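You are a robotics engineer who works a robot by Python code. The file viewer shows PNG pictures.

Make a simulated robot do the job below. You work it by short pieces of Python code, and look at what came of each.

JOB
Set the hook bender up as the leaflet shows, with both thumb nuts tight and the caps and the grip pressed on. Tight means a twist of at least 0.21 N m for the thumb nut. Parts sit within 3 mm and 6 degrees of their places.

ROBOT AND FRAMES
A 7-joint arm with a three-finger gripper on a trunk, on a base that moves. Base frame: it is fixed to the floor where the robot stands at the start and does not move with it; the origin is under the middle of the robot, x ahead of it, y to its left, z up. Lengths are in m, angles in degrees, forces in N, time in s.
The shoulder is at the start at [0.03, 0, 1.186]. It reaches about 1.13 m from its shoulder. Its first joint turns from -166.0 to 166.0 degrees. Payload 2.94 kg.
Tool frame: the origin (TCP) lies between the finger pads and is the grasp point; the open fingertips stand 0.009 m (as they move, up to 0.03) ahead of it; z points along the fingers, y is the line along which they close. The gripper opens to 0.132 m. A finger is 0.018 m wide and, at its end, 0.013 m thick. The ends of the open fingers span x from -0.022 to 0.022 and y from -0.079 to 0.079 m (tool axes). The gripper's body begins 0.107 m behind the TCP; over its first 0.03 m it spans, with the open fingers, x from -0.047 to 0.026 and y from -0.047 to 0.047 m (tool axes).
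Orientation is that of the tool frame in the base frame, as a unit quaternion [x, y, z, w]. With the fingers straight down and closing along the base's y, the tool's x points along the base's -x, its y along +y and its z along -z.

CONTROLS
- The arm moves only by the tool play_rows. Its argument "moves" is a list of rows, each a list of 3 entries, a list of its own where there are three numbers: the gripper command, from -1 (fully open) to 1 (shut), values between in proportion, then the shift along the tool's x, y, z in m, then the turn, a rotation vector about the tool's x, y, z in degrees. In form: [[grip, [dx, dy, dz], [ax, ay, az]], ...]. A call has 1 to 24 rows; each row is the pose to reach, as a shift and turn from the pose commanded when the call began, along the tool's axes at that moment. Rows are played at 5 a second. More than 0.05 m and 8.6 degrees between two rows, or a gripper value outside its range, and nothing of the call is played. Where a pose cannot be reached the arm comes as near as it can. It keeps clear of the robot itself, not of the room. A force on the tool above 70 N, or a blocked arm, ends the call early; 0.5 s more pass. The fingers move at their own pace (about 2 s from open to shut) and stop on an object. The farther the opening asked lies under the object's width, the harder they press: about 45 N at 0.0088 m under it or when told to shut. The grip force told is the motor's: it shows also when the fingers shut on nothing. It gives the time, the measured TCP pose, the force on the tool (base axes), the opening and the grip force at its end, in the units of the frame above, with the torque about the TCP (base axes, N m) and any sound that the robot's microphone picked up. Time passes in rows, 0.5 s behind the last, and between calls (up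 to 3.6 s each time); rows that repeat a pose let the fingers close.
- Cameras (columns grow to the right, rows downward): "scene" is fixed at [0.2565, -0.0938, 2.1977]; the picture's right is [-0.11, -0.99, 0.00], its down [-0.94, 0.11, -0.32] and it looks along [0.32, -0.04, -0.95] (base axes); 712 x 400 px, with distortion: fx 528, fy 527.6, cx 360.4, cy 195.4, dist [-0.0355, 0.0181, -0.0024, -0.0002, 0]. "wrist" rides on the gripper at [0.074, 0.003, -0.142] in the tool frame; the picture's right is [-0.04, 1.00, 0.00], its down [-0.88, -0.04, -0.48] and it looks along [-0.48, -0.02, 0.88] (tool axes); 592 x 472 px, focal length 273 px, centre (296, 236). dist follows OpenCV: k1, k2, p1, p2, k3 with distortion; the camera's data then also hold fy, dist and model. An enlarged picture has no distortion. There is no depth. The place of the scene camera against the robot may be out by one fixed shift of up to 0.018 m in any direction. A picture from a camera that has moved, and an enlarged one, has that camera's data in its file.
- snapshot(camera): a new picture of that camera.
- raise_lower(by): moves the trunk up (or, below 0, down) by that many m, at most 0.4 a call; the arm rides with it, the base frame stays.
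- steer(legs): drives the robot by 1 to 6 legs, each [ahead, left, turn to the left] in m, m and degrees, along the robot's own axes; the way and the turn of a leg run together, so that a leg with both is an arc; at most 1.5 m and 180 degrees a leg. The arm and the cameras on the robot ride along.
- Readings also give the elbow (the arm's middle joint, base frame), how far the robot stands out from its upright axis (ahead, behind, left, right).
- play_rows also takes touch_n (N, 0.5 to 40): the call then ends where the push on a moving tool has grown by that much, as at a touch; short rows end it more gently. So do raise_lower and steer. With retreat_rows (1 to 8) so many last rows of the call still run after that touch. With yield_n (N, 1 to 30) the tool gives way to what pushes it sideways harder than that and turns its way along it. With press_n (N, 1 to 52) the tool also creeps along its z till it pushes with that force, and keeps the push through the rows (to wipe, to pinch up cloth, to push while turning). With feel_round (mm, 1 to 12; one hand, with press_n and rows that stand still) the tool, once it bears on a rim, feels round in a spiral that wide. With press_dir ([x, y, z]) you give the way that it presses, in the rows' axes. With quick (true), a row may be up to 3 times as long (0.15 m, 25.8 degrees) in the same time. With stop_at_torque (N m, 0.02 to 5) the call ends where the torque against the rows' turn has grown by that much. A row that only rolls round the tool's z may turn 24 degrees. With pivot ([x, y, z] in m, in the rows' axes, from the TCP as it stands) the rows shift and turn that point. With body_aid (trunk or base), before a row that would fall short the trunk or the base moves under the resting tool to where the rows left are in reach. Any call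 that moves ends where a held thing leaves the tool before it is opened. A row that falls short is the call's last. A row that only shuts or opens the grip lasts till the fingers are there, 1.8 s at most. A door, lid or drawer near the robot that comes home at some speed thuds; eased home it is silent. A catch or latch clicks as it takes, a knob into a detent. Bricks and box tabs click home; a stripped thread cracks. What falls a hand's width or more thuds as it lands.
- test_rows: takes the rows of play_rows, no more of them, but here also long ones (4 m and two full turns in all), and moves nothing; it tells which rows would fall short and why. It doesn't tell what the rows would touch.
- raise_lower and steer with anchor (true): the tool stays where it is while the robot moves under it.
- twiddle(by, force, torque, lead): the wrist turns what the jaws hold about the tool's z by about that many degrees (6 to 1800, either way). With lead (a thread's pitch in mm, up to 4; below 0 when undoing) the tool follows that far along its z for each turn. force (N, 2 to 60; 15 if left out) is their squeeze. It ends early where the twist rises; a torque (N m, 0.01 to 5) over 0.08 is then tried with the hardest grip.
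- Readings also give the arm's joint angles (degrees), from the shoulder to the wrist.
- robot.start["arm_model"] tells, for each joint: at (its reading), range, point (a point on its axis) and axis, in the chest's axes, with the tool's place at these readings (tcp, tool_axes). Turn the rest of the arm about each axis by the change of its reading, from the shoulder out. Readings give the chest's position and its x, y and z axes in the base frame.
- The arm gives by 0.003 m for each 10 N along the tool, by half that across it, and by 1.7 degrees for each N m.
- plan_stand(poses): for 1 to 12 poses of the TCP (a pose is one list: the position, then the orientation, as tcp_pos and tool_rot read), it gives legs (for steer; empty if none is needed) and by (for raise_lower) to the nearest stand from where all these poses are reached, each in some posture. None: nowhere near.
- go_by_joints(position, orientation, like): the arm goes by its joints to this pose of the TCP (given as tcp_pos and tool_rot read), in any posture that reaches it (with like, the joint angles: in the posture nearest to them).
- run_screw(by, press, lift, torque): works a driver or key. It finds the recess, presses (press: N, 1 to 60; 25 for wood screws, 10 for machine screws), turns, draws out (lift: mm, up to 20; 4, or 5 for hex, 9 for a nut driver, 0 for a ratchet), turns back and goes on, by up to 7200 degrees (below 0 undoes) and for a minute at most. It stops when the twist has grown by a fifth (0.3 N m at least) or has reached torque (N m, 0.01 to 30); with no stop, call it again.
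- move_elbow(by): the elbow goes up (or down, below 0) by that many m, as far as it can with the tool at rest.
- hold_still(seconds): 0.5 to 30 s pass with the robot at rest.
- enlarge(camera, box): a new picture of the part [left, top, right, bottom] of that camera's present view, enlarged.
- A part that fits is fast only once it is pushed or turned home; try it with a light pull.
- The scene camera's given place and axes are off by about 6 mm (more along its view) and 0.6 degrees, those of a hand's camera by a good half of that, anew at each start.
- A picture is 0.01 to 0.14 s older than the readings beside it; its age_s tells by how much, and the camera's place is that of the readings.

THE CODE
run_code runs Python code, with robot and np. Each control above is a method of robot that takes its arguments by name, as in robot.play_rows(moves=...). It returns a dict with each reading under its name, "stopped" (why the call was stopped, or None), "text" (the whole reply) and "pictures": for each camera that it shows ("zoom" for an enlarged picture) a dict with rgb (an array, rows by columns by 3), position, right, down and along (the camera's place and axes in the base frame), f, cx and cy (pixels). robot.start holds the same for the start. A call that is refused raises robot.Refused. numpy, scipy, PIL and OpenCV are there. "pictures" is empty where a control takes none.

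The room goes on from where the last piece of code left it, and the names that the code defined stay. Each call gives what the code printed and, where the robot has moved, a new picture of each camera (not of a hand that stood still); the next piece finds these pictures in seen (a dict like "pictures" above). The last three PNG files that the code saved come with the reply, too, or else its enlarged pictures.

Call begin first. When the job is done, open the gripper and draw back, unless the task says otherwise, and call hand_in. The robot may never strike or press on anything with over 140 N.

Request:
begin()

```text
The code runs in /workdir/runs/start0.
clock: 0.0
tcp_pos: [0.436, -0.2418, 1.0376]
tool_rot: [0.0, 1.0, 0.0, -0.001]
wrist_force: [-1.3, -0.5, -0.1]
wrist_torque: [-0.01, -0.04, 0.03]
gripper_width: 0.132
grasp_force: 0.2
joint angles: [30.9, 3.8, 25.0, 108.7, 0.1, 42.4, -31.0]
elbow: [0.1659, -0.0803, 1.5846]
trunk travel left (down, up): [-0.25, 0.29]
robot x, y, heading: [-0.0001, -0.0022, -0.2]
stands out: [0.502, 0.27, 0.27, 0.33]
chest position: [0.0043, -0.0004, 1.1854]
chest axes: [[1.0, 0.0, -0.0033], [0.0, 1.0, 0.0007], [0.0033, -0.0007, 1.0]]
at 0 s; pictures: scene, wrist
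```

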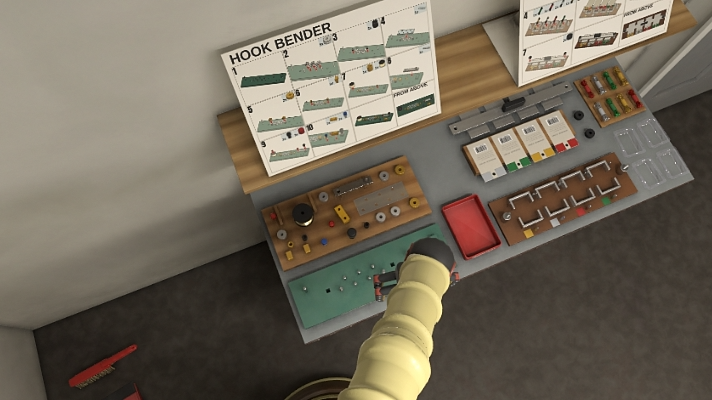

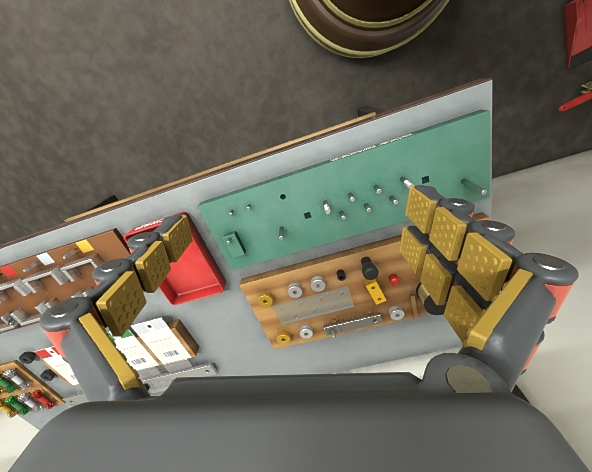

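```python
import os
print(os.getcwd())
print(robot.start.keys())
from PIL import Image
def save(p,name):
    Image.fromarray(np.asarray(p['rgb']).astype(np.uint8)).save(name)
r=robot.enlarge(camera='scene',box=[215,0,450,180])
print({k:v for k,v in r['pictures']['zoom'].items() if k!='rgb'}, r['pictures']['zoom']['rgb'].shape)
save(r['pictures']['zoom'],'leaf.png')
r=robot.enlarge(camera='scene',box=[255,145,455,345])
save(r['pictures']['zoom'],'parts.png')
print(robot.start['arm_model'])
```

```text
/workdir/runs/start0
dict_keys(['stopped', 'text', 'clock', 'tcp_pos', 'tool_rot', 'wrist_force', 'wrist_torque', 'gripper_width', 'grasp_force', 'joint angles', 'elbow', 'trunk travel left (down, up)', 'robot x, y, heading', 'stands out', 'chest position', 'chest axes', 'pictures', 'arm_model'])
{'position': array([ 0.2565, -0.0938,  2.1977]), 'right': array([-0.1135, -0.9935,  0.    ]), 'down': array([-0.9402,  0.1075, -0.3232]), 'along': array([ 0.3211, -0.0367, -0.9463]), 'f': 1160.9, 'cx': 417.6, 'cy': 431.4, 'age_s': 0.045} (398, 712, 3)
{'at': [30.94, 3.82, 25.03, 108.68, 0.1, 42.36, -31.01], 'range': [[-164.0, 164.0], [-84.0, 118.0], [-26.0, 95.0], [2.0, 147.0], [-164.0, 164.0], [-115.0, 115.0], [-172.0, 172.0]], 'point': [[0.0267, 0.0007, -0.1768], [0.0261, 0.0008, 0.0012], [0.0381, -0.0067, 0.2243], [0.1613, -0.0807, 0.4005], [0.2643, -0.1424, 0.3316], [0.4276, -0.24, 0.1251], [0.428, -0.24, 0.0551]], 'axis': [[0.0033, -0.0007, -1.0], [0.5141, 0.8577, 0.0011], [0.5141, 0.8577, 0.0011], [0.5141, 0.8577, 0.0011], [0.5815, -0.3476, -0.7355], [0.5152, 0.8571, 0.0022], [0.0055, -0.0007, -1.0]], 'slides': [False, False, False, False, False, False, False], 'tcp': [0.4291, -0.2402, -0.1429], 'tool_axes': [[-1.0, -0.0001, -0.0055], [-0.0001, 1.0, -0.0007], [0.0055, -0.0007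, -1.0]]}
at 0 s; pictures: leaf.png, parts.png
```

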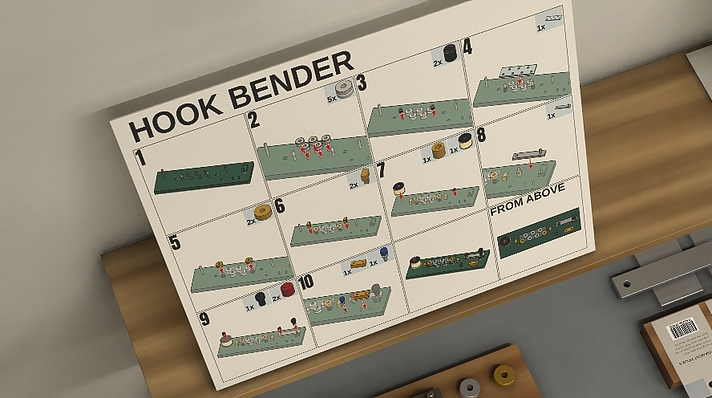

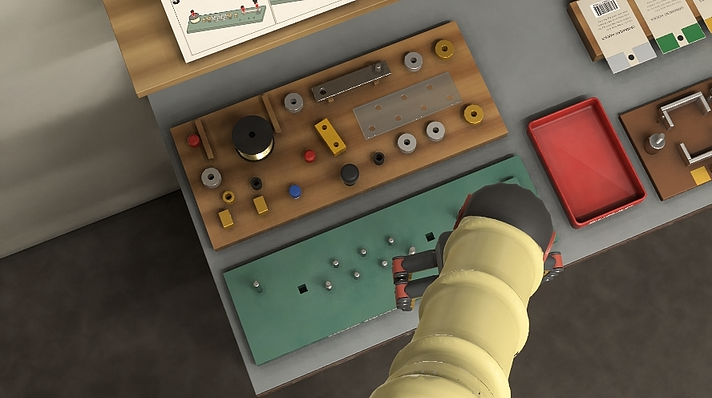

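```python
def zoom(cam,box,name):
    r=robot.enlarge(camera=cam,box=box)
    p=r['pictures']['zoom']; save(p,name); return p
zoom('scene',[228,40,340,103],'z1.png')
zoom('scene',[325,5,440,70],'z2.png')
zoom('scene',[245,82,355,144],'z3.png')
```

```text
at 0 s; pictures: z1.png, z2.png, z3.png
```

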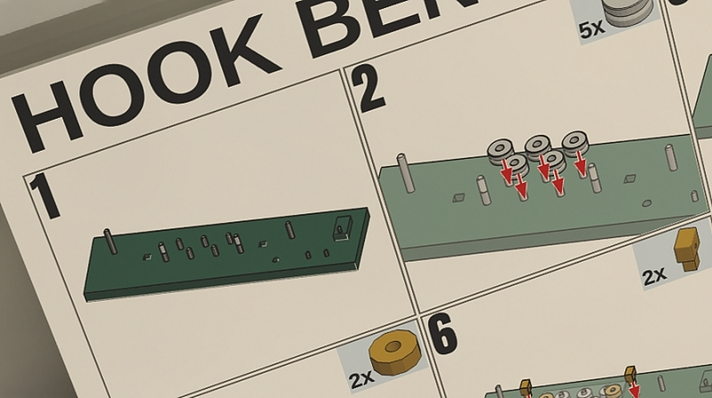

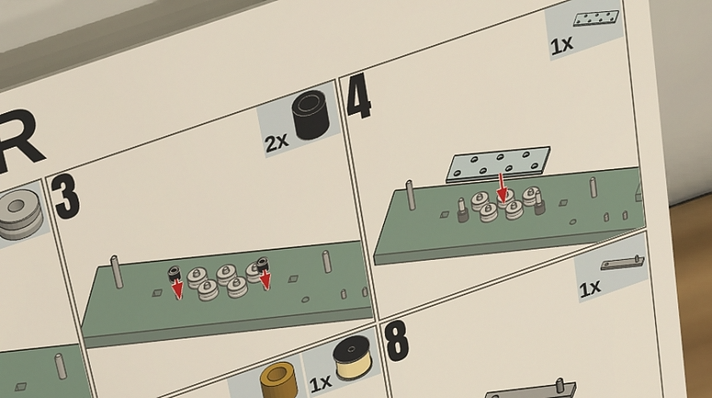

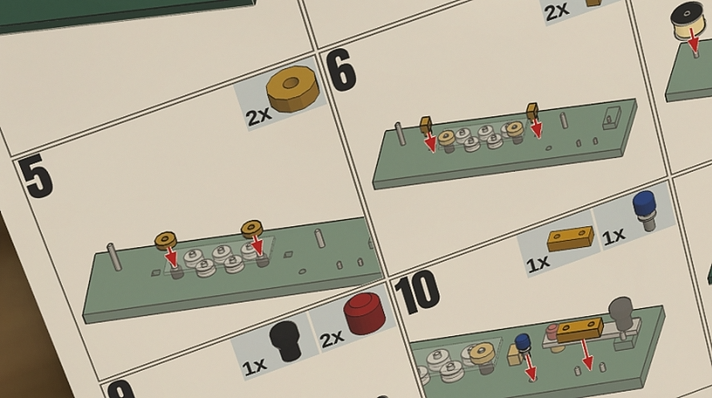

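```python
zoom('scene',[335,48,445,110],'z1.png')
zoom('scene',[255,115,365,177],'z2.png')
zoom('scene',[340,82,450,144],'z3.png')
```

```text
at 0 s; pictures: z1.png, z2.png, z3.png
```

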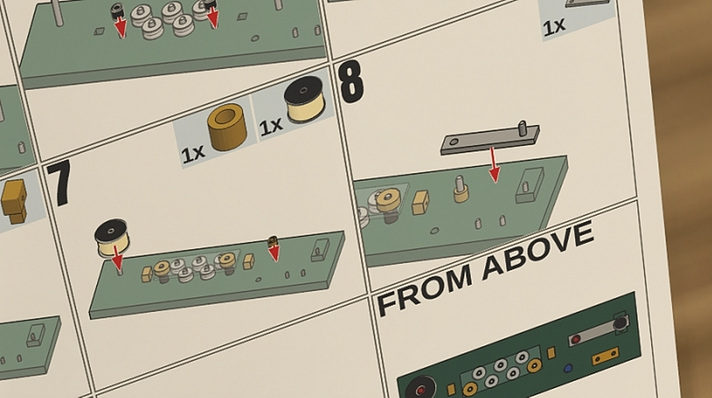

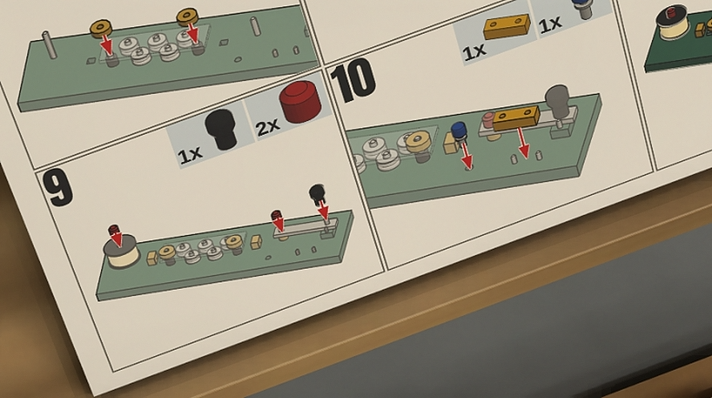

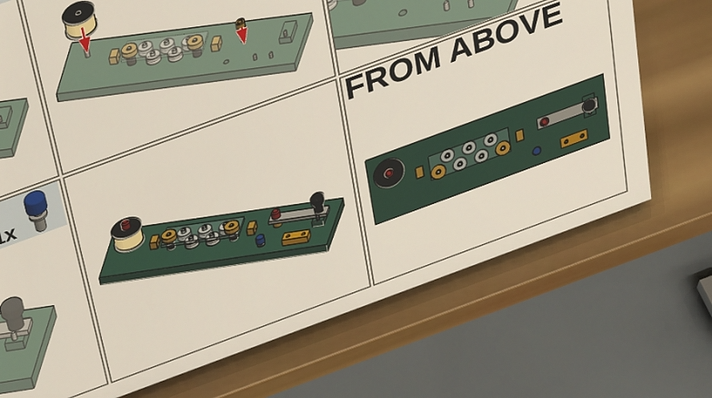

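```python
import time
for k,v in robot.start['pictures'].items(): print(k,{a:b for a,b in v.items() if a!='rgb'})
zoom('scene',[255,180,370,275],'z1.png')
zoom('scene',[325,148,440,240],'z2.png')
zoom('wrist',[190,90,500,360],'z3.png')
```

```text
scene {'position': array([ 0.2565, -0.0938,  2.1977]), 'right': array([-0.1135, -0.9935,  0.    ]), 'down': array([-0.9402,  0.1075, -0.3232]), 'along': array([ 0.3211, -0.0367, -0.9463]), 'f': 528.0, 'cx': 360.4, 'cy': 195.4, 'fy': 527.6, 'dist': array([-0.0355,  0.0181, -0.0024, -0.0002,  0.    ]), 'model': 'radial', 'age_s': 0.045}
wrist {'position': array([ 0.3632, -0.2386,  1.1805]), 'right': array([0.042 , 0.9992, 0.001 ]), 'down': array([ 0.8795, -0.0374,  0.4744]), 'along': array([ 0.4741, -0.0191, -0.8803]), 'f': 273.1, 'cx': 296.0, 'cy': 236.0, 'age_s': 0.034}
at 0 s; pictures: z1.png, z2.png, z3.png
```

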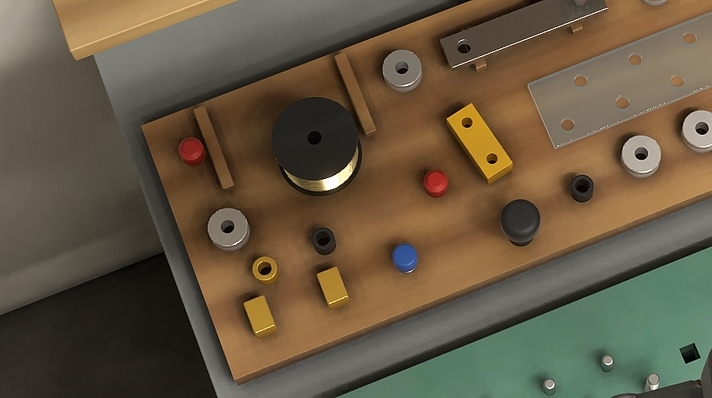

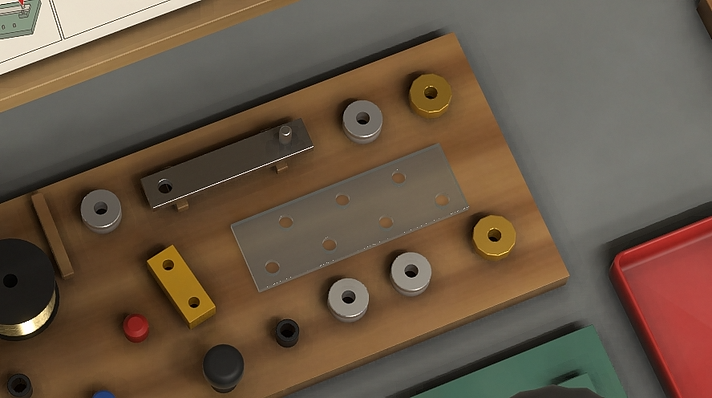

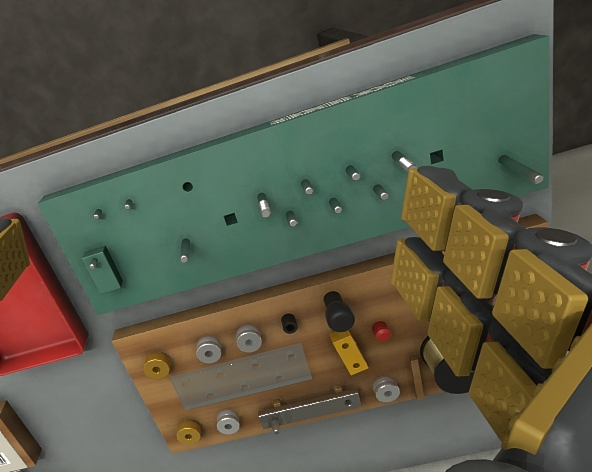

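```python
import cv2
from scipy.spatial.transform import Rotation as Rot
from scipy.optimize import least_squares
np.set_printoptions(precision=4,suppress=True,linewidth=150)
def ray(p,u,v):
    if 'dist' in p and p['dist'] is not None:
        K=np.array([[p['f'],0,p['cx']],[0,p.get('fy',p['f']),p['cy']],[0,0,1]])
        x,y=cv2.undistortPoints(np.array([[[u,v]]],float),K,np.array(p['dist']))[0,0]
    else:
        x=(u-p['cx'])/p['f']; y=(v-p['cy'])/p['f']
    d=x*np.array(p['right'])+y*np.array(p['down'])+np.array(p['along'])
    return np.array(p['position']),d/np.linalg.norm(d)
def onz(p,u,v,z):
    o,d=ray(p,u,v); return o+d*(z-o[2])/d[2]
def tri(obs):
    A=np.zeros((3,3));b=np.zeros(3);rs=[]
    for p,u,v in obs:
        o,d=ray(p,u,v);M=np.eye(3)-np.outer(d,d);A+=M;b+=M@o;rs.append((o,M))
    X=np.linalg.solve(A,b)
    return X,np.array([np.linalg.norm(M@(X-o)) for o,M in rs])
def proj(p,X):
    X=np.asarray(X,float)-p['position']
    z=X@p['along']
    return np.stack([p['cx']+p['f']*(X@p['right'])/z,p['cy']+p['f']*(X@p['down'])/z],-1)
S=robot.start['pictures']['scene'];W=robot.start['pictures']['wrist']
for n,a,b in [('base far left',(288,283),(490,109)),('base near left',(304,328),(491,109)),('base far right',(439,223),(232,268)),('nut',(401,169),(284,339)),('nut2',(416,202),(265,300)),('sq',(328,290),(425,180))]:
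    print(n,tri([(S,*a),(W,*b)]))
print(robot.start['text'])
```

```text
base far left (array([0.4605, 0.0669, 0.7333]), array([0.0597, 0.0597]))
base near left (array([0.3965, 0.0434, 0.7441]), array([0.0044, 0.0044]))
base far right (array([ 0.6262, -0.3559,  0.7987]), array([0.002, 0.002]))
nut (array([ 0.796 , -0.2759,  0.8022]), array([0.0043, 0.0043]))
nut2 (array([ 0.6918, -0.3031,  0.806 ]), array([0.0042, 0.0042]))
sq (array([ 0.4933, -0.0336,  0.7506]), array([0.0081, 0.0081]))
clock: 0.0
tcp_pos: [0.436, -0.2418, 1.0376]
tool_rot: [0.0, 1.0, 0.0, -0.001]
wrist_force: [-1.3, -0.5, -0.1]
wrist_torque: [-0.01, -0.04, 0.03]
gripper_width: 0.132
grasp_force: 0.2
joint angles: [30.9, 3.8, 25.0, 108.7, 0.1, 42.4, -31.0]
elbow: [0.1659, -0.0803, 1.5846]
trunk travel left (down, up): [-0.25, 0.29]
robot x, y, heading: [-0.0001, -0.0022, -0.2]
stands out: [0.502, 0.27, 0.27, 0.33]
chest position: [0.0043, -0.0004, 1.1854]
chest axes: [[1.0, 0.0, -0.0033], [0.0, 1.0, 0.0007], [0.0033, -0.0007, 1.0]]
at 0 s; pictures: none, as the robot has not moved
```

```python
import pickle
R0=np.diag([-1.,1,-1])
def Rz(a): return Rot.from_euler('z',a,degrees=True).as_matrix()
def Rdown(yaw): return Rz(yaw)@R0
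class St: pass
st=St(); st.grip=-1.0
def upd(r):
    st.r=r; st.p=np.array(r['tcp_pos'],float); st.R=Rot.from_quat(r['tool_rot']).as_matrix()
    st.F=np.array(r['wrist_force'],float); st.T=np.array(r['wrist_torque'],float); st.w=r['gripper_width']
    return r
upd(robot.start)
def yaw_of(R): 
    M=R@R0.T; return np.degrees(np.arctan2(M[1,0],M[0,0]))
def show(tag=''):
    r=st.r; rv=Rot.from_matrix(st.R@Rdown(yaw_of(st.R)).T).as_rotvec(degrees=True)
    print(tag,'p',st.p,'yaw %.2f'%yaw_of(st.R),'tilt',rv[:2].round(2),'F',st.F,'T',st.T,'w',st.w,'gf',r['grasp_force'],'stop',r['stopped'],'t',r['clock'])
def rows_to(p,R,grip,step=0.04,ang=7.5):
    d=st.R.T@(np.asarray(p,float)-st.p); rv=Rot.from_matrix(st.R.T@R).as_rotvec(degrees=True)
    n=int(max(1,np.ceil(np.linalg.norm(d)/step),np.ceil(np.linalg.norm(rv)/ang)))
    return [[float(grip),list(map(float,d*(i+1)/n)),list(map(float,rv*(i+1)/n))] for i in range(n)]
def move(p,R=None,grip=None,step=0.04,ang=7.5,**kw):
    if R is None: R=st.R
    if grip is not None: st.grip=grip
    while True:
        rows=rows_to(p,R,st.grip,step,ang)
        r=upd(robot.play_rows(moves=rows[:24],**kw))
        if len(rows)<=24 or r['stopped']: break
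    if r['stopped']: print('STOPPED',r['stopped'])
    return r
print(robot.start['tcp_pos'],robot.start['tool_rot'])
r=move([0.50,-0.18,1.0],Rdown(20)); show(); print(r['text']); print(r['pictures'].keys())
```

```text
[0.436, -0.2418, 1.0376] [0.0, 1.0, 0.0, -0.001]
 p [ 0.501  -0.1811  1.0012] yaw 19.81 tilt [ 0.15 -0.21] F [0.6 0.1 0.5] T [0.01 0.   0.03] w 0.132 gf 0.0 stop None t 1.9
clock: 1.9
tcp_pos: [0.501, -0.1811, 1.0012]
tool_rot: [-0.172, 0.985, 0.001, 0.002]
wrist_force: [0.6, 0.1, 0.5]
wrist_torque: [0.01, 0.0, 0.03]
gripper_width: 0.132
grasp_force: 0.0
joint angles: [21.3, 9.8, 26.3, 104.0, 0.4, 39.6, -41.5]
elbow: [0.2179, -0.072, 1.5665]
joints allow a turn about the tool's z of: [210.0, -130.0]
trunk travel left (down, up): [-0.25, 0.29]
robot x, y, heading: [-0.0001, -0.0022, -0.2]
stands out: [0.565, 0.27, 0.271, 0.27]
chest position: [0.0043, -0.0013, 1.1848]
chest axes: [[1.0, 0.0, -0.0039], [0.0, 1.0, 0.0003], [0.0039, -0.0003, 1.0]]
dict_keys([])
at 2 s; pictures: scene, wrist
```

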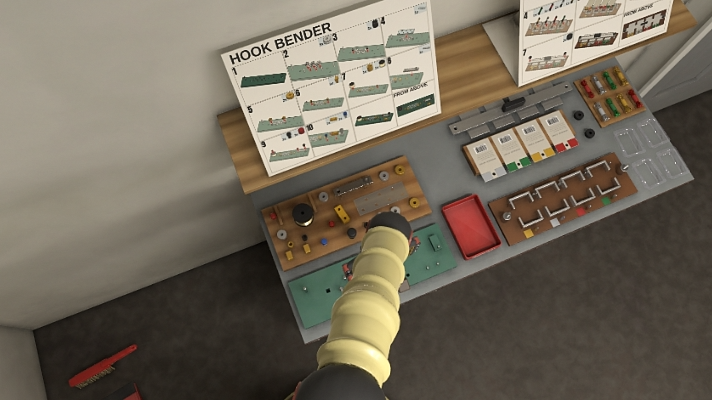

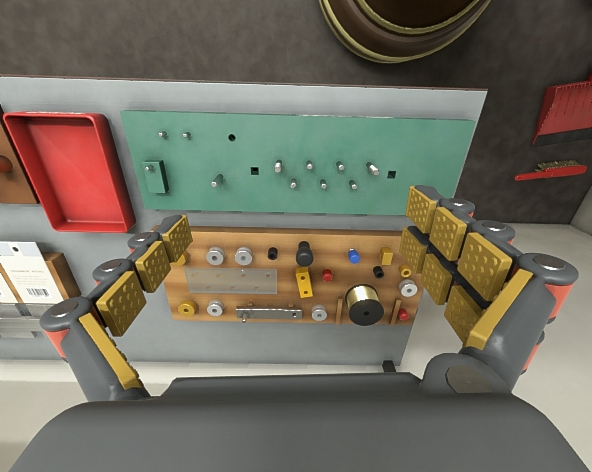

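```python
def grip(g,n=1):
    st.grip=g
    return upd(robot.play_rows(moves=[[float(g),[0,0,0],[0,0,0]]]*n))
def snap(cam='wrist'):
    return robot.snapshot(camera=cam)['pictures'][cam]
grip(0.5); show(); p=snap(); save(p,'z1.png'); print({a:b for a,b in p.items() if a!='rgb'})
grip(0.8); show(); zoom('wrist',[196,150,396,310],'z2.png')
grip(1); show(); p=zoom('wrist',[196,150,396,310],'z3.png');print({a:b for a,b in p.items() if a!='rgb'})
```

```text
p [ 0.5007 -0.1816  1.0009] yaw 19.81 tilt [ 0.17 -0.32] F [-0.8 -0.6  0.3] T [0.01 0.01 0.  ] w 0.0327 gf 0.0 stop None t 4.0
{'position': array([ 0.4293, -0.2055,  1.1436]), 'right': array([-0.2997,  0.954 ,  0.0032]), 'down': array([0.8367, 0.2612, 0.4815]), 'along': array([ 0.4585,  0.147 , -0.8764]), 'f': 273.1, 'cx': 296.0, 'cy': 236.0, 'age_s': 0.025}
 p [ 0.5007 -0.1817  1.0021] yaw 19.92 tilt [ 0.15 -0.21] F [ 0.8 -0.2  0.6] T [-0.02  0.   -0.01] w 0.0128 gf 0.3 stop None t 4.9
 p [ 0.5012 -0.1815  1.0019] yaw 19.92 tilt [0. 0.] F [-0.3 -0.5 -0.5] T [-0.01 -0.01  0.03] w 0.0001 gf 10.7 stop None t 5.7
{'position': array([ 0.4295, -0.2042,  1.1458]), 'right': array([-0.2991,  0.9542,  0.0002]), 'down': array([0.8376, 0.2624, 0.4791]), 'along': array([ 0.4571,  0.1435, -0.8778]), 'f': 805.7, 'cx': 296.0, 'cy': 253.7, 'age_s': 0.028}
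at 6 s; pictures: scene, wrist, z1.png, z2.png, z3.png
```

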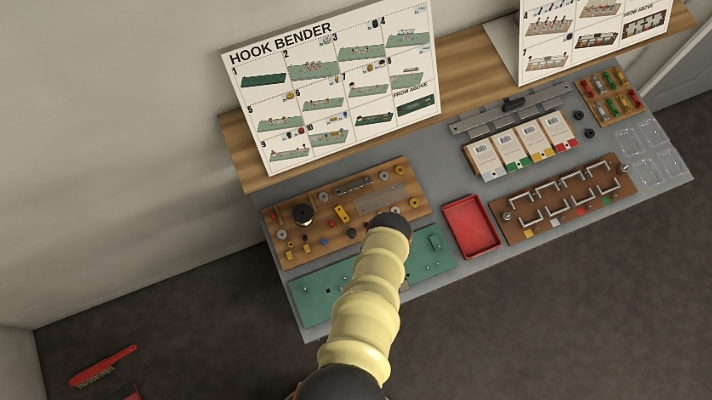

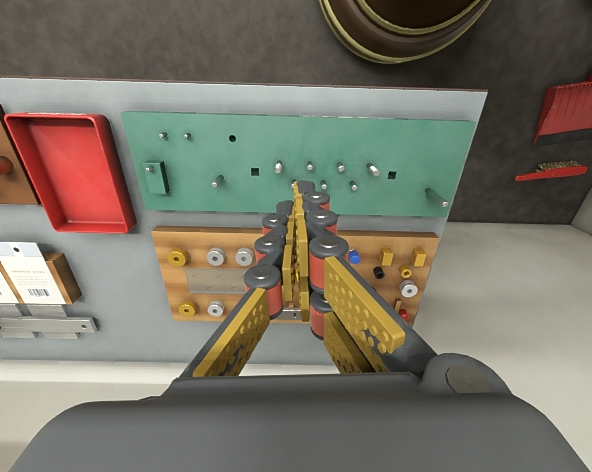

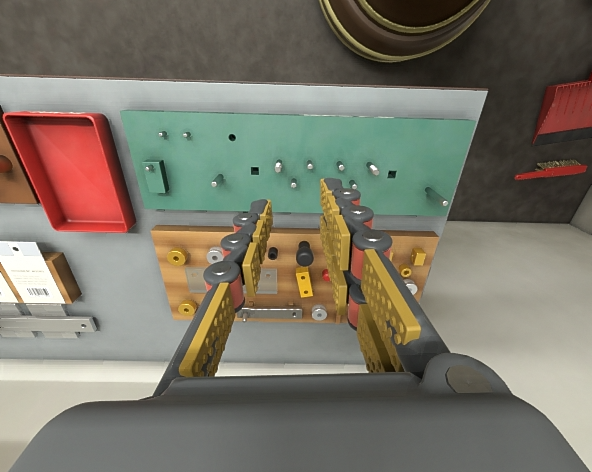

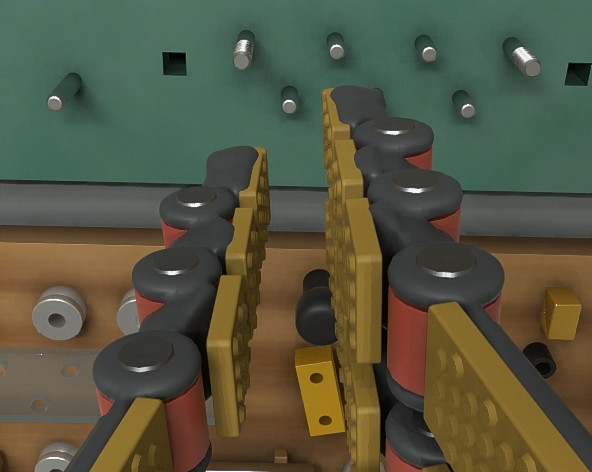

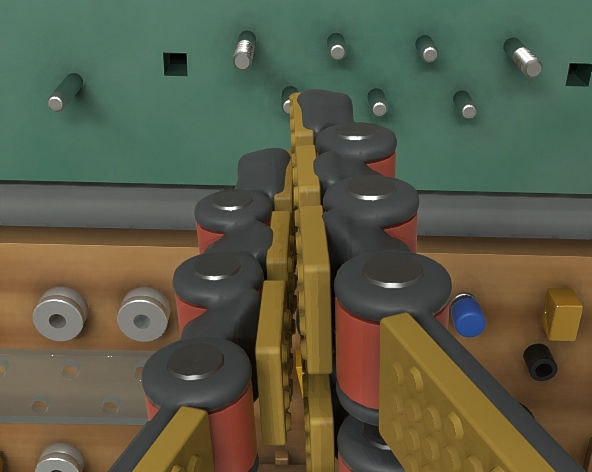

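```python
grip(-1)
t=time.time()
A1=snap(); 
move([0.53,-0.17,0.92],Rdown(20)); show(); A2=snap()
print(time.time()-t)
zoom('wrist',[60,40,296,228],'z1.png');zoom('wrist',[270,40,506,228],'z2.png')
print(time.time()-t)
```

```text
p [ 0.5301 -0.1704  0.9198] yaw 19.81 tilt [0.11 0.02] F [-0.6  0.6  0.3] T [ 0.01 -0.03 -0.01] w 0.1319 gf 0.0 stop None t 8.9
1.3396451473236084
2.320809841156006
at 9 s; pictures: scene, wrist, z1.png, z2.png
```

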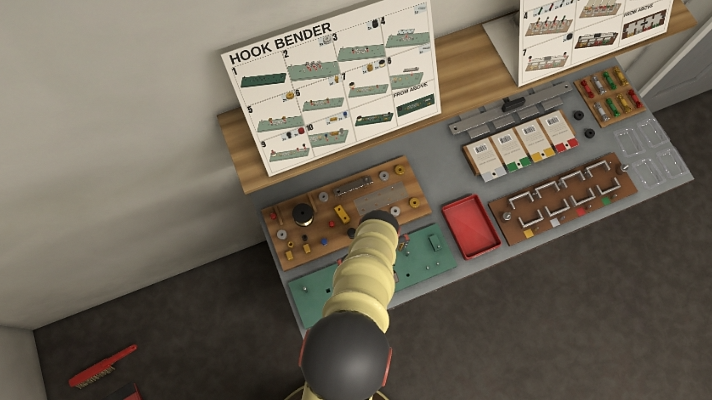

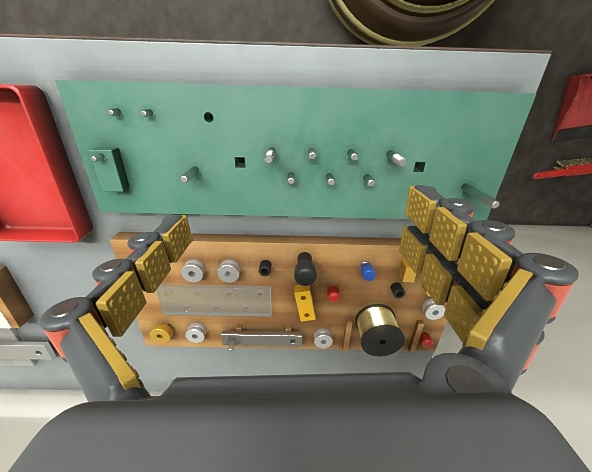

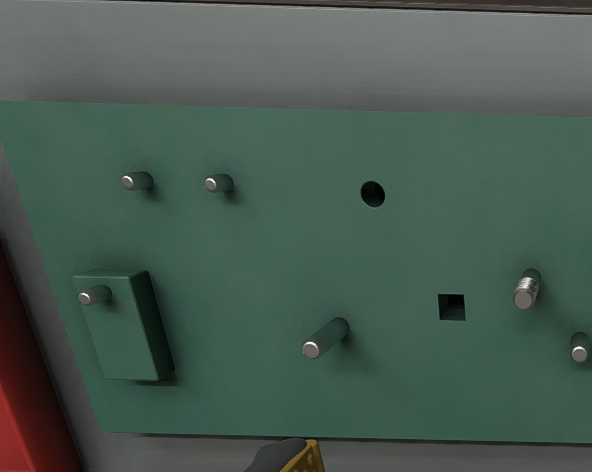

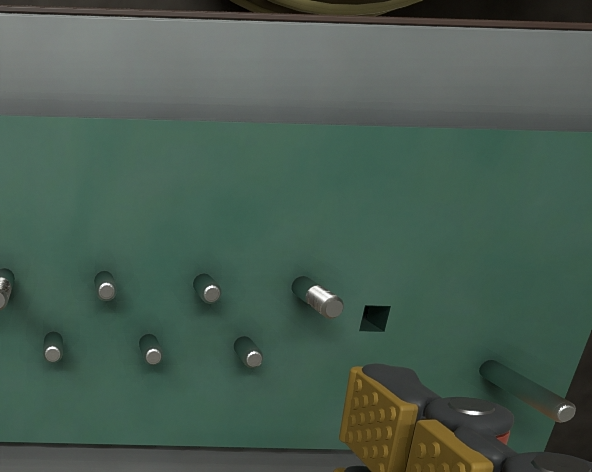

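```python
F0={'sqL':[(425,180),(392,174),(419,167)],'sqR':[(307,215),(255,171),(240,162)],'hole':[(283,197),(232,137),(208,117)],
'post':[(484,192),(445,204),(495,204)],'pivot':[(281,238),(214,184),(184,179)],'sR':[(327,211),(278,169),(269,159)],'sL':[(411,187),(376,172),(402,162)],
'n1':[(353,199),(310,167),(312,156)],'n2':[(380,190),(341,168),(354,157)],
'f1':[(343,217),(293,185),(291,181)],'f2':[(369,210),(324,186),(331,182)],'f3':[(395,202),(354,187),(371,183)],
'b1':[(231,214),(161,134),(111,112)],'b2':[(249,208),(185,135),(144,113)],'stop':[(229,239),(149,169),(94,158)]}
X0={}
for n,o in F0.items():
    X,res=tri([(W,*o[0]),(A1,*o[1]),(A2,*o[2])]); X0[n]=X; print(n,X,res)
```

```text
sqL [ 0.4899 -0.0508  0.7846] [0.0012 0.0014 0.0005]
sqR [ 0.5428 -0.2272  0.7757] [0.001  0.0005 0.0006]
hole [ 0.5076 -0.2638  0.7833] [0.0008 0.0009 0.0006]
post [0.4953 0.0092 0.8308] [0.0008 0.0013 0.0007]
pivot [ 0.563  -0.2695  0.813 ] [0.0006 0.0004 0.0006]
sR [ 0.5215 -0.1986  0.8116] [0.0013 0.0009 0.0005]
sL [ 0.4866 -0.0865  0.823 ] [0.0009 0.0011 0.0002]
n1 [ 0.5093 -0.1602  0.8008] [0.0002 0.0004 0.0002]
n2 [ 0.4996 -0.1204  0.7944] [0.0003 0.0003 0.0003]
f1 [ 0.5401 -0.1726  0.7954] [0.0005 0.0004 0.0008]
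f2 [ 0.5274 -0.1349  0.8017] [0.0008 0.0005 0.0003]
f3 [ 0.5171 -0.0965  0.7999] [0.0011 0.0005 0.0005]
b1 [ 0.528  -0.3454  0.7931] [0.001  0.001  0.0007]
b2 [ 0.5199 -0.3169  0.793 ] [0.0004 0.0009 0.0006]
stop [ 0.5711 -0.3543  0.801 ] [0.0024 0.0014 0.0014]
at 9 s; pictures: none, as the robot has not moved
```

```python
def zat(u,v,k=6,cam='wrist'):
    Wd,H=(592,472) if cam=='wrist' else (712,400)
    w=Wd/k;h=H/k
    l=min(max(u-w/2,0),Wd-w);t=min(max(v-h/2,0),H-h)
    return robot.enlarge(camera=cam,box=[int(round(l)),int(round(t)),int(round(l))+int(round(w)),int(round(t))+int(round(h))])['pictures']['zoom']
views=[]
def collect(feats):
    P=snap(); V={'P':P,'p':st.p.copy(),'R':st.R.copy(),'z':{}}
    zs=[]
    for n,X in feats.items():
        u,v=proj(P,X)
        if not(8<u<584 and 8<v<370): continue
        got=None
        for Z in zs:
            a,b=proj(Z,X)
            if 70<a<522 and 70<b<402: got=Z;break
        if got is None:
            got=zat(u,v); zs.append(got)
        V['z'][n]=got
    views.append(V); return V
t=time.time()
collect(X0)
for pos,yaw in [([0.56,-0.08,0.92],20),([0.58,-0.26,0.92],20),([0.52,-0.16,0.94],-25),([0.52,-0.20,0.94],-70),([0.52,-0.33,0.92],-70)]:
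    move(pos,Rdown(yaw)); grip(-1,2); show(); collect(X0)
print(time.time()-t)
```

```text
p [ 0.5598 -0.0765  0.9179] yaw 20.28 tilt [-0.34 -0.06] F [-0.4  0.2  0. ] T [0.01 0.02 0.  ] w 0.1319 gf 0.1 stop None t 11.2
 p [ 0.5783 -0.2616  0.9194] yaw 19.92 tilt [0.23 0.04] F [ 0.7  0.  -0.3] T [-0.03  0.03  0.  ] w 0.1319 gf 0.1 stop None t 14.0
 p [ 0.5177 -0.1618  0.9415] yaw -24.96 tilt [-0.16 -0.2 ] F [-0.9 -0.4 -0.5] T [0.01 0.   0.02] w 0.1319 gf 0.1 stop None t 16.2
 p [ 0.521  -0.1973  0.9397] yaw -70.05 tilt [0.29 0.22] F [-0.5  0.   0.3] T [0.   0.02 0.02] w 0.1319 gf 0.0 stop None t 18.7
 p [ 0.5221 -0.3289  0.923 ] yaw -70.05 tilt [-0.19  0.13] F [ 0.   0.1 -0.5] T [-0.03 -0.02 -0.04] w 0.1319 gf 0.2 stop None t 20.7
24.68652844429016
at 21 s; pictures: scene, wrist, 093_zoom.png, 094_zoom.png, 095_zoom.png
```

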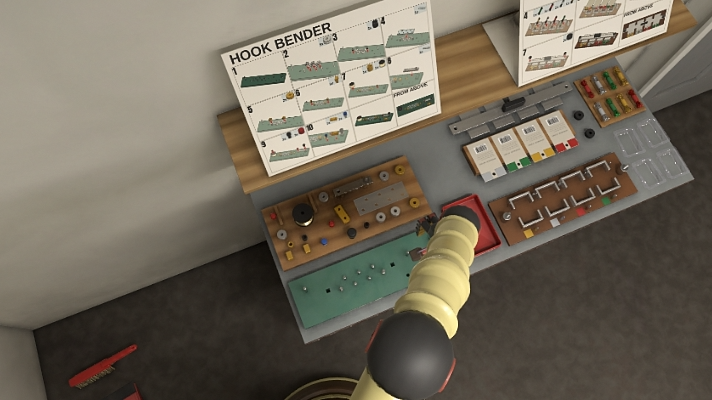

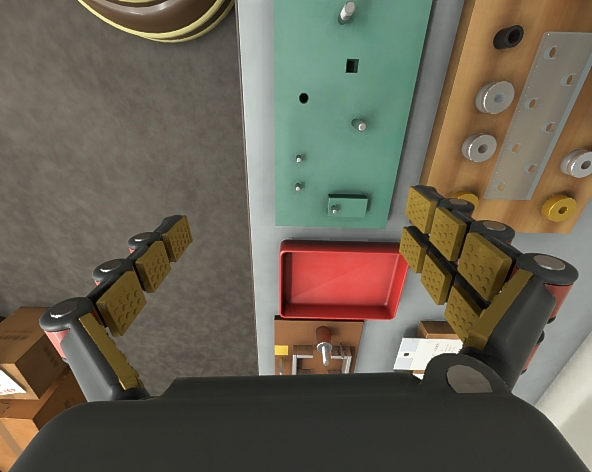

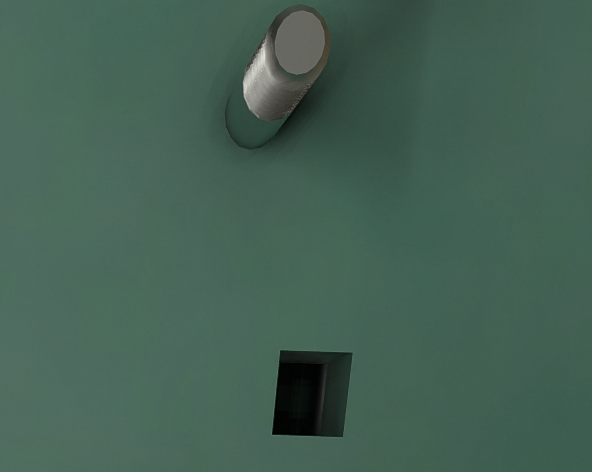

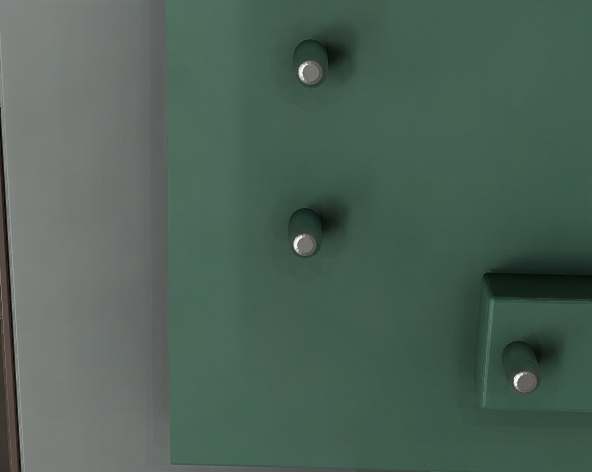

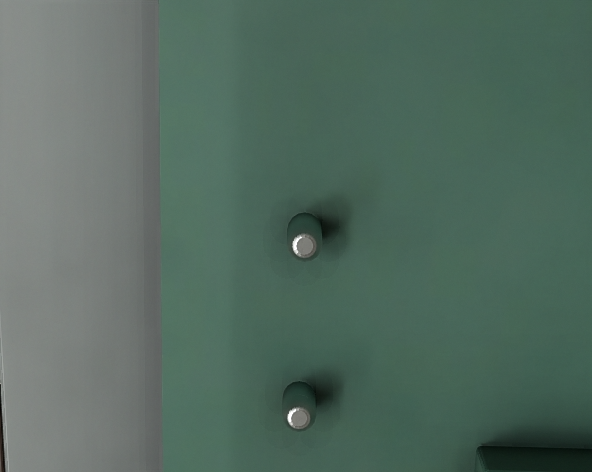

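```python
for pos,yaw in [([0.50,-0.20,0.94],-115),([0.49,-0.20,0.94],-160),([0.53,-0.16,0.98],20),([0.53,-0.16,0.93],65),([0.50,-0.12,0.93],110),([0.47,-0.02,0.92],110)]:
    move(pos,Rdown(yaw)); grip(-1,2); show(); collect(X0)
from PIL import ImageDraw
def montage(views,names,getX,half=50,marks=None,name='m.png'):
    M=Image.new('RGB',(len(names)*2*half,len(views)*2*half))
    for i,V in enumerate(views):
        for j,n in enumerate(names):
            if n not in V['z']: continue
            Z=V['z'][n];u,v=getX(V,n)
            u0,v0=int(u)-half,int(v)-half
            c=Image.fromarray(Z['rgb']).crop((u0,v0,u0+2*half,v0+2*half))
            if marks and (i,n) in marks:
                a,b=marks[(i,n)];d=ImageDraw.Draw(c);d.line([a-u0-4,b-v0,a-u0+4,b-v0],fill='red');d.line([a-u0,b-v0-4,a-u0,b-v0+4],fill='red')
            M.paste(c,(j*2*half,i*2*half))
    M.save(name)
montage(views,list(X0),lambda V,n:proj(V['z'][n],X0[n]))
```

```text
p [ 0.4974 -0.1988  0.9359] yaw -114.65 tilt [ 0.12 -0.19] F [ 0.  -0.3  0. ] T [ 0.01 -0.05  0.01] w 0.1319 gf 0.0 stop None t 23.0
 p [ 0.4917 -0.2034  0.9434] yaw -160.30 tilt [-0.06  0.34] F [ 0.1  0.7 -0.6] T [-0.01 -0.01  0.  ] w 0.1319 gf 0.1 stop None t 25.3
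 p [ 0.4974 -0.1957  0.95  ] yaw 162.05 tilt [ 1.1 -0.4] F [ 0.2  0.  -0.1] T [ 0.04  0.   -0.04] w 0.1319 gf 0.0 stop None t 28.0
 p [ 0.4975 -0.1957  0.9501] yaw 162.05 tilt [ 1.1 -0.4] F [-1.1  1.  -0.1] T [-0.02 -0.03  0.04] w 0.1319 gf 0.1 stop None t 28.8
 p [ 0.4974 -0.1957  0.9501] yaw 162.05 tilt [ 1.1 -0.4] F [-0.3  0.2  0.2] T [ 0.    0.02 -0.01] w 0.1319 gf 0.1 stop None t 29.6
 p [ 0.4974 -0.1956  0.95  ] yaw 162.05 tilt [ 1.1 -0.4] F [-0.4  0.1  0.5] T [-0.01 -0.01  0.01] w 0.1319 gf 0.0 stop None t 30.4
at 30 s; pictures: scene, wrist, m.png
```

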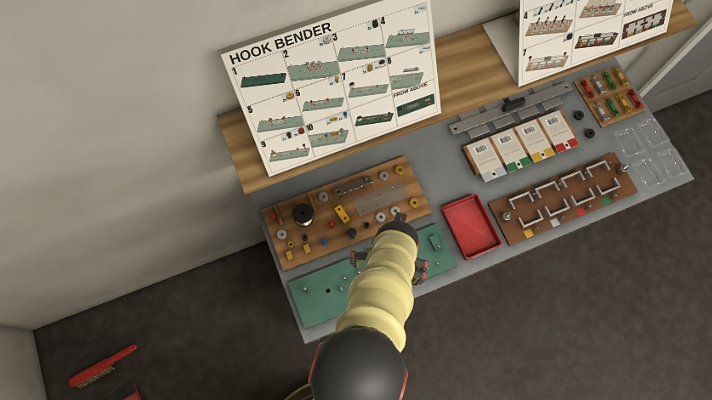

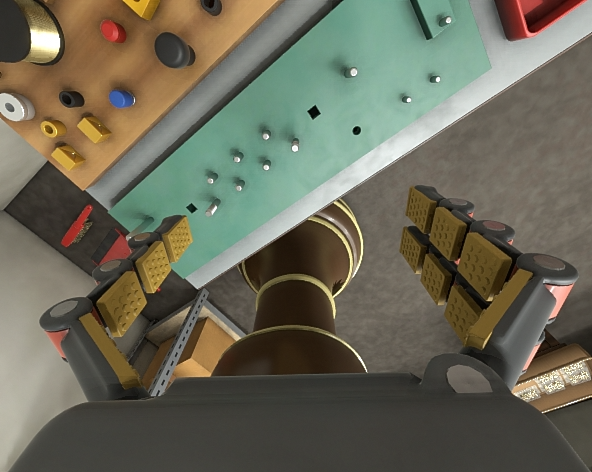

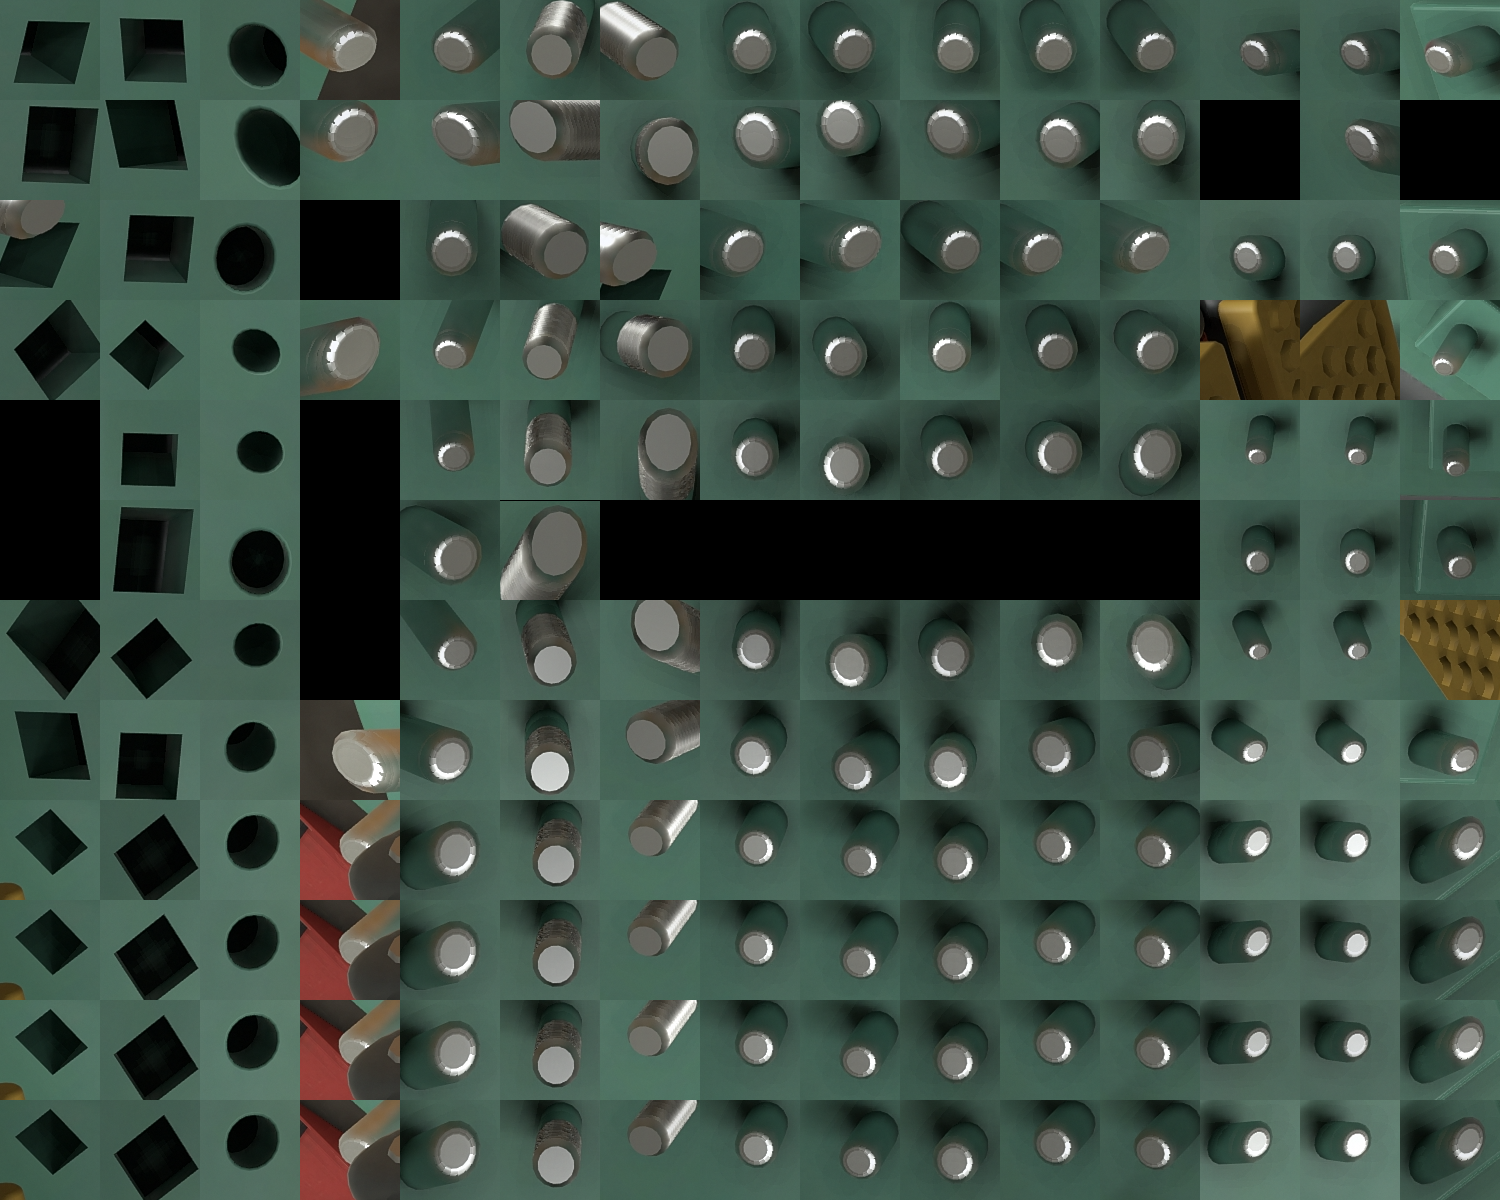

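```python
print(st.r['text'])
del views[9:]
def yaw_of(R): 
    M=R@R0.T; y=np.degrees(np.arctan2(M[1,0],M[0,0])); return y-360 if y>150 else y
def move(p,R=None,grip=None,step=0.04,ang=7.5,**kw):
    if R is None: R=st.R
    if grip is not None: st.grip=grip
    p=np.asarray(p,float)
    dy=yaw_of(R)-yaw_of(st.R)
    if abs(dy)>150:
        move((p+st.p)/2,Rdown(yaw_of(st.R)+dy/2),None,step,ang,**kw)
    for it in range(6):
        rows=rows_to(p,R,st.grip,step,ang)
        r=upd(robot.play_rows(moves=rows[:24],**kw))
        if len(rows)<=24 or r['stopped']: break
    if r['stopped']: print('STOPPED',r['stopped'])
    return r
for pos,yaw in [([0.53,-0.16,0.98],20),([0.53,-0.16,0.93],65),([0.50,-0.12,0.93],110),([0.47,-0.02,0.92],110)]:
    move(pos,Rdown(yaw)); grip(-1,2); show(); collect(X0)
```

```text
clock: 30.4
tcp_pos: [0.4974, -0.1956, 0.95]
tool_rot: [0.988, -0.156, 0.002, -0.01]
wrist_force: [-0.4, 0.1, 0.5]
mean force: [0.14, -0.13, 0.11]
wrist_torque: [-0.01, -0.01, 0.01]
gripper_width: 0.1319
grasp_force: 0.0
joint angles: [23.3, 15.0, 31.8, 101.3, 2.2, 31.8, 172.7]
elbow: [0.26, -0.1, 1.5503]
joints allow a turn about the tool's z of: [0.0, -340.0]
trunk travel left (down, up): [-0.275, 0.265]
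robot x, y, heading: [-0.0001, -0.0022, -0.2]
stands out: [0.591, 0.27, 0.27, 0.286]
chest position: [0.005, -0.0005, 1.2106]
chest axes: [[1.0, 0.0, -0.0042], [0.0, 1.0, 0.0007], [0.0042, -0.0007, 1.0]]
 p [ 0.5304 -0.161   0.9789] yaw 20.04 tilt [-0.31  0.41] F [ 1.4 -0.4  0.7] T [0.01 0.   0.03] w 0.1319 gf 0.0 stop None t 38.2
 p [ 0.5294 -0.1581  0.931 ] yaw 65.09 tilt [0.1  0.06] F [ 0.  -0.1 -1.1] T [ 0.02 -0.03  0.  ] w 0.1319 gf 0.0 stop None t 40.3
 p [ 0.5006 -0.1219  0.9298] yaw 110.04 tilt [ 0.12 -0.23] F [ 1.7  0.1 -0.5] T [-0.02 -0.02  0.02] w 0.1319 gf 0.1 stop None t 43.2
 p [ 0.4698 -0.0172  0.922 ] yaw 110.04 tilt [ 0.09 -0.07] F [-1.1 -0.3 -0.3] T [ 0.02  0.01 -0.03] w 0.1319 gf 0.1 stop None t 45.6
at 46 s; pictures: scene, wrist, 206_zoom.png, 207_zoom.png, 208_zoom.png
```

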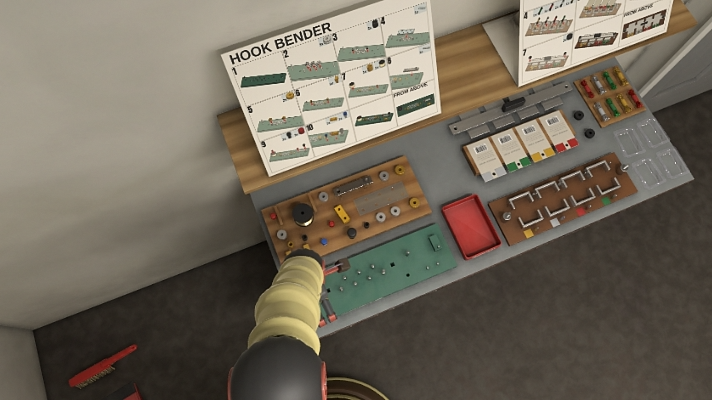

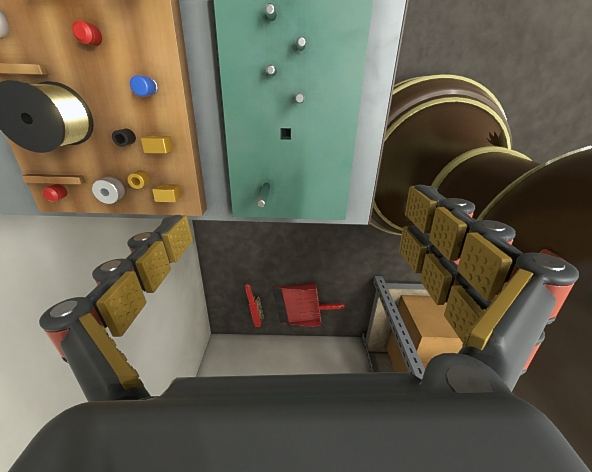

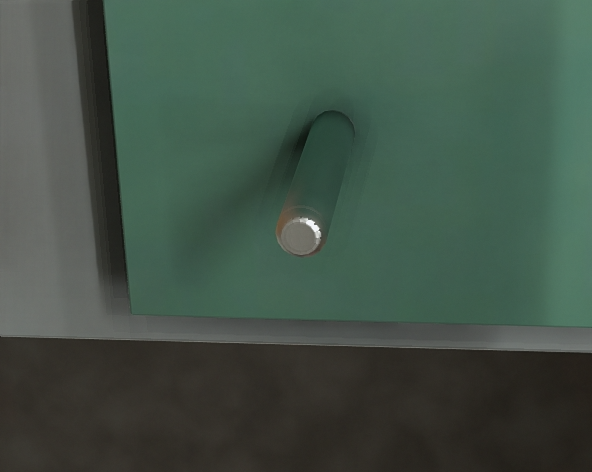

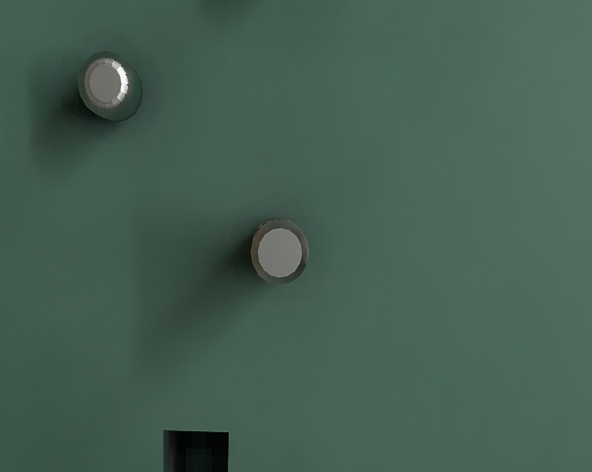

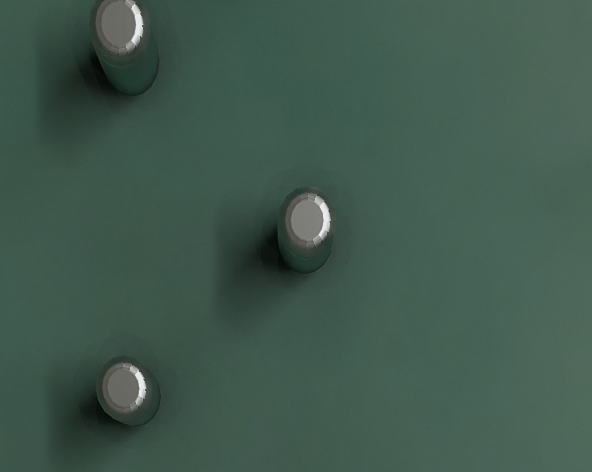

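```python
from scipy import ndimage as ndi
def det_top(Z,X):
    u,v=proj(Z,X); h=70
    u0,v0=max(0,int(u)-h),max(0,int(v)-h)
    c=Z['rgb'][v0:v0+2*h,u0:u0+2*h].astype(float)
    cs=ndi.gaussian_filter(c,(0.8,0.8,0))
    g=cs.mean(2); gr=np.hypot(ndi.sobel(g,0),ndi.sobel(g,1))/8
    grey=(np.abs(cs[...,1]-cs[...,0])<8)&(g>70)&(np.abs(cs[...,2]-cs[...,0])<22)
    m=grey&(gr<1.6); m=ndi.binary_opening(m,iterations=2)
    L,n=ndi.label(m); best=None
    for i in range(1,n+1):
        ys,xs=np.nonzero(L==i); d=np.hypot(xs.mean()+u0-u,ys.mean()+v0-v)
        if d<40 and (best is None or len(ys)>best[0]): best=(len(ys),i)
    if best is None: return None
    val=np.median(g[L==best[1]])
    m2=(np.abs(g-val)<4)&grey; m2=ndi.binary_opening(m2,iterations=2)
    L2,n=ndi.label(m2); k=np.bincount(L2[L==best[1]]).argmax()
    if k==0: return None
    m3=ndi.binary_fill_holes(L2==k); ys,xs=np.nonzero(m3)
    return xs.mean()+u0+.5,ys.mean()+v0+.5
def det_hole(Z,X):
    u,v=proj(Z,X); h=95
    u0,v0=max(0,int(u)-h),max(0,int(v)-h)
    g=ndi.gaussian_filter(Z['rgb'][v0:v0+2*h,u0:u0+2*h,1].astype(float),0.7)
    bg=np.median(g); m=g<bg*0.78
    m=ndi.binary_opening(m,iterations=1)
    L,n=ndi.label(m); k=L[int(v)-v0,int(u)-u0]
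    if k==0: return None
    m=ndi.binary_fill_holes(L==k)
    if m[0].any() or m[-1].any() or m[:,0].any() or m[:,-1].any(): return None
    ys,xs=np.nonzero(m)
    # centroid in the plane
    pts=np.array([onz(Z,a+u0+.5,b+v0+.5,X[2]) for a,b in cv2.convexHull(np.c_[xs,ys].astype(np.int32))[:,0]])
    mo=cv2.moments((pts[:,:2]*1000).astype(np.float32)); c=np.array([mo['m10']/mo['m00']/1000,mo['m01']/mo['m00']/1000,X[2]])
    return tuple(proj(Z,c))
marks={}
for i,V in enumerate(views):
    for n,Z in V['z'].items():
        m=(det_hole if n in('sqL','sqR','hole') else det_top)(Z,X0[n])
        if m is not None: marks[(i,n)]=m
print(len(marks))
montage(views,list(X0),lambda V,n:proj(V['z'][n],X0[n]),marks=marks)
```

```text
160
at 46 s; pictures: m.png
```

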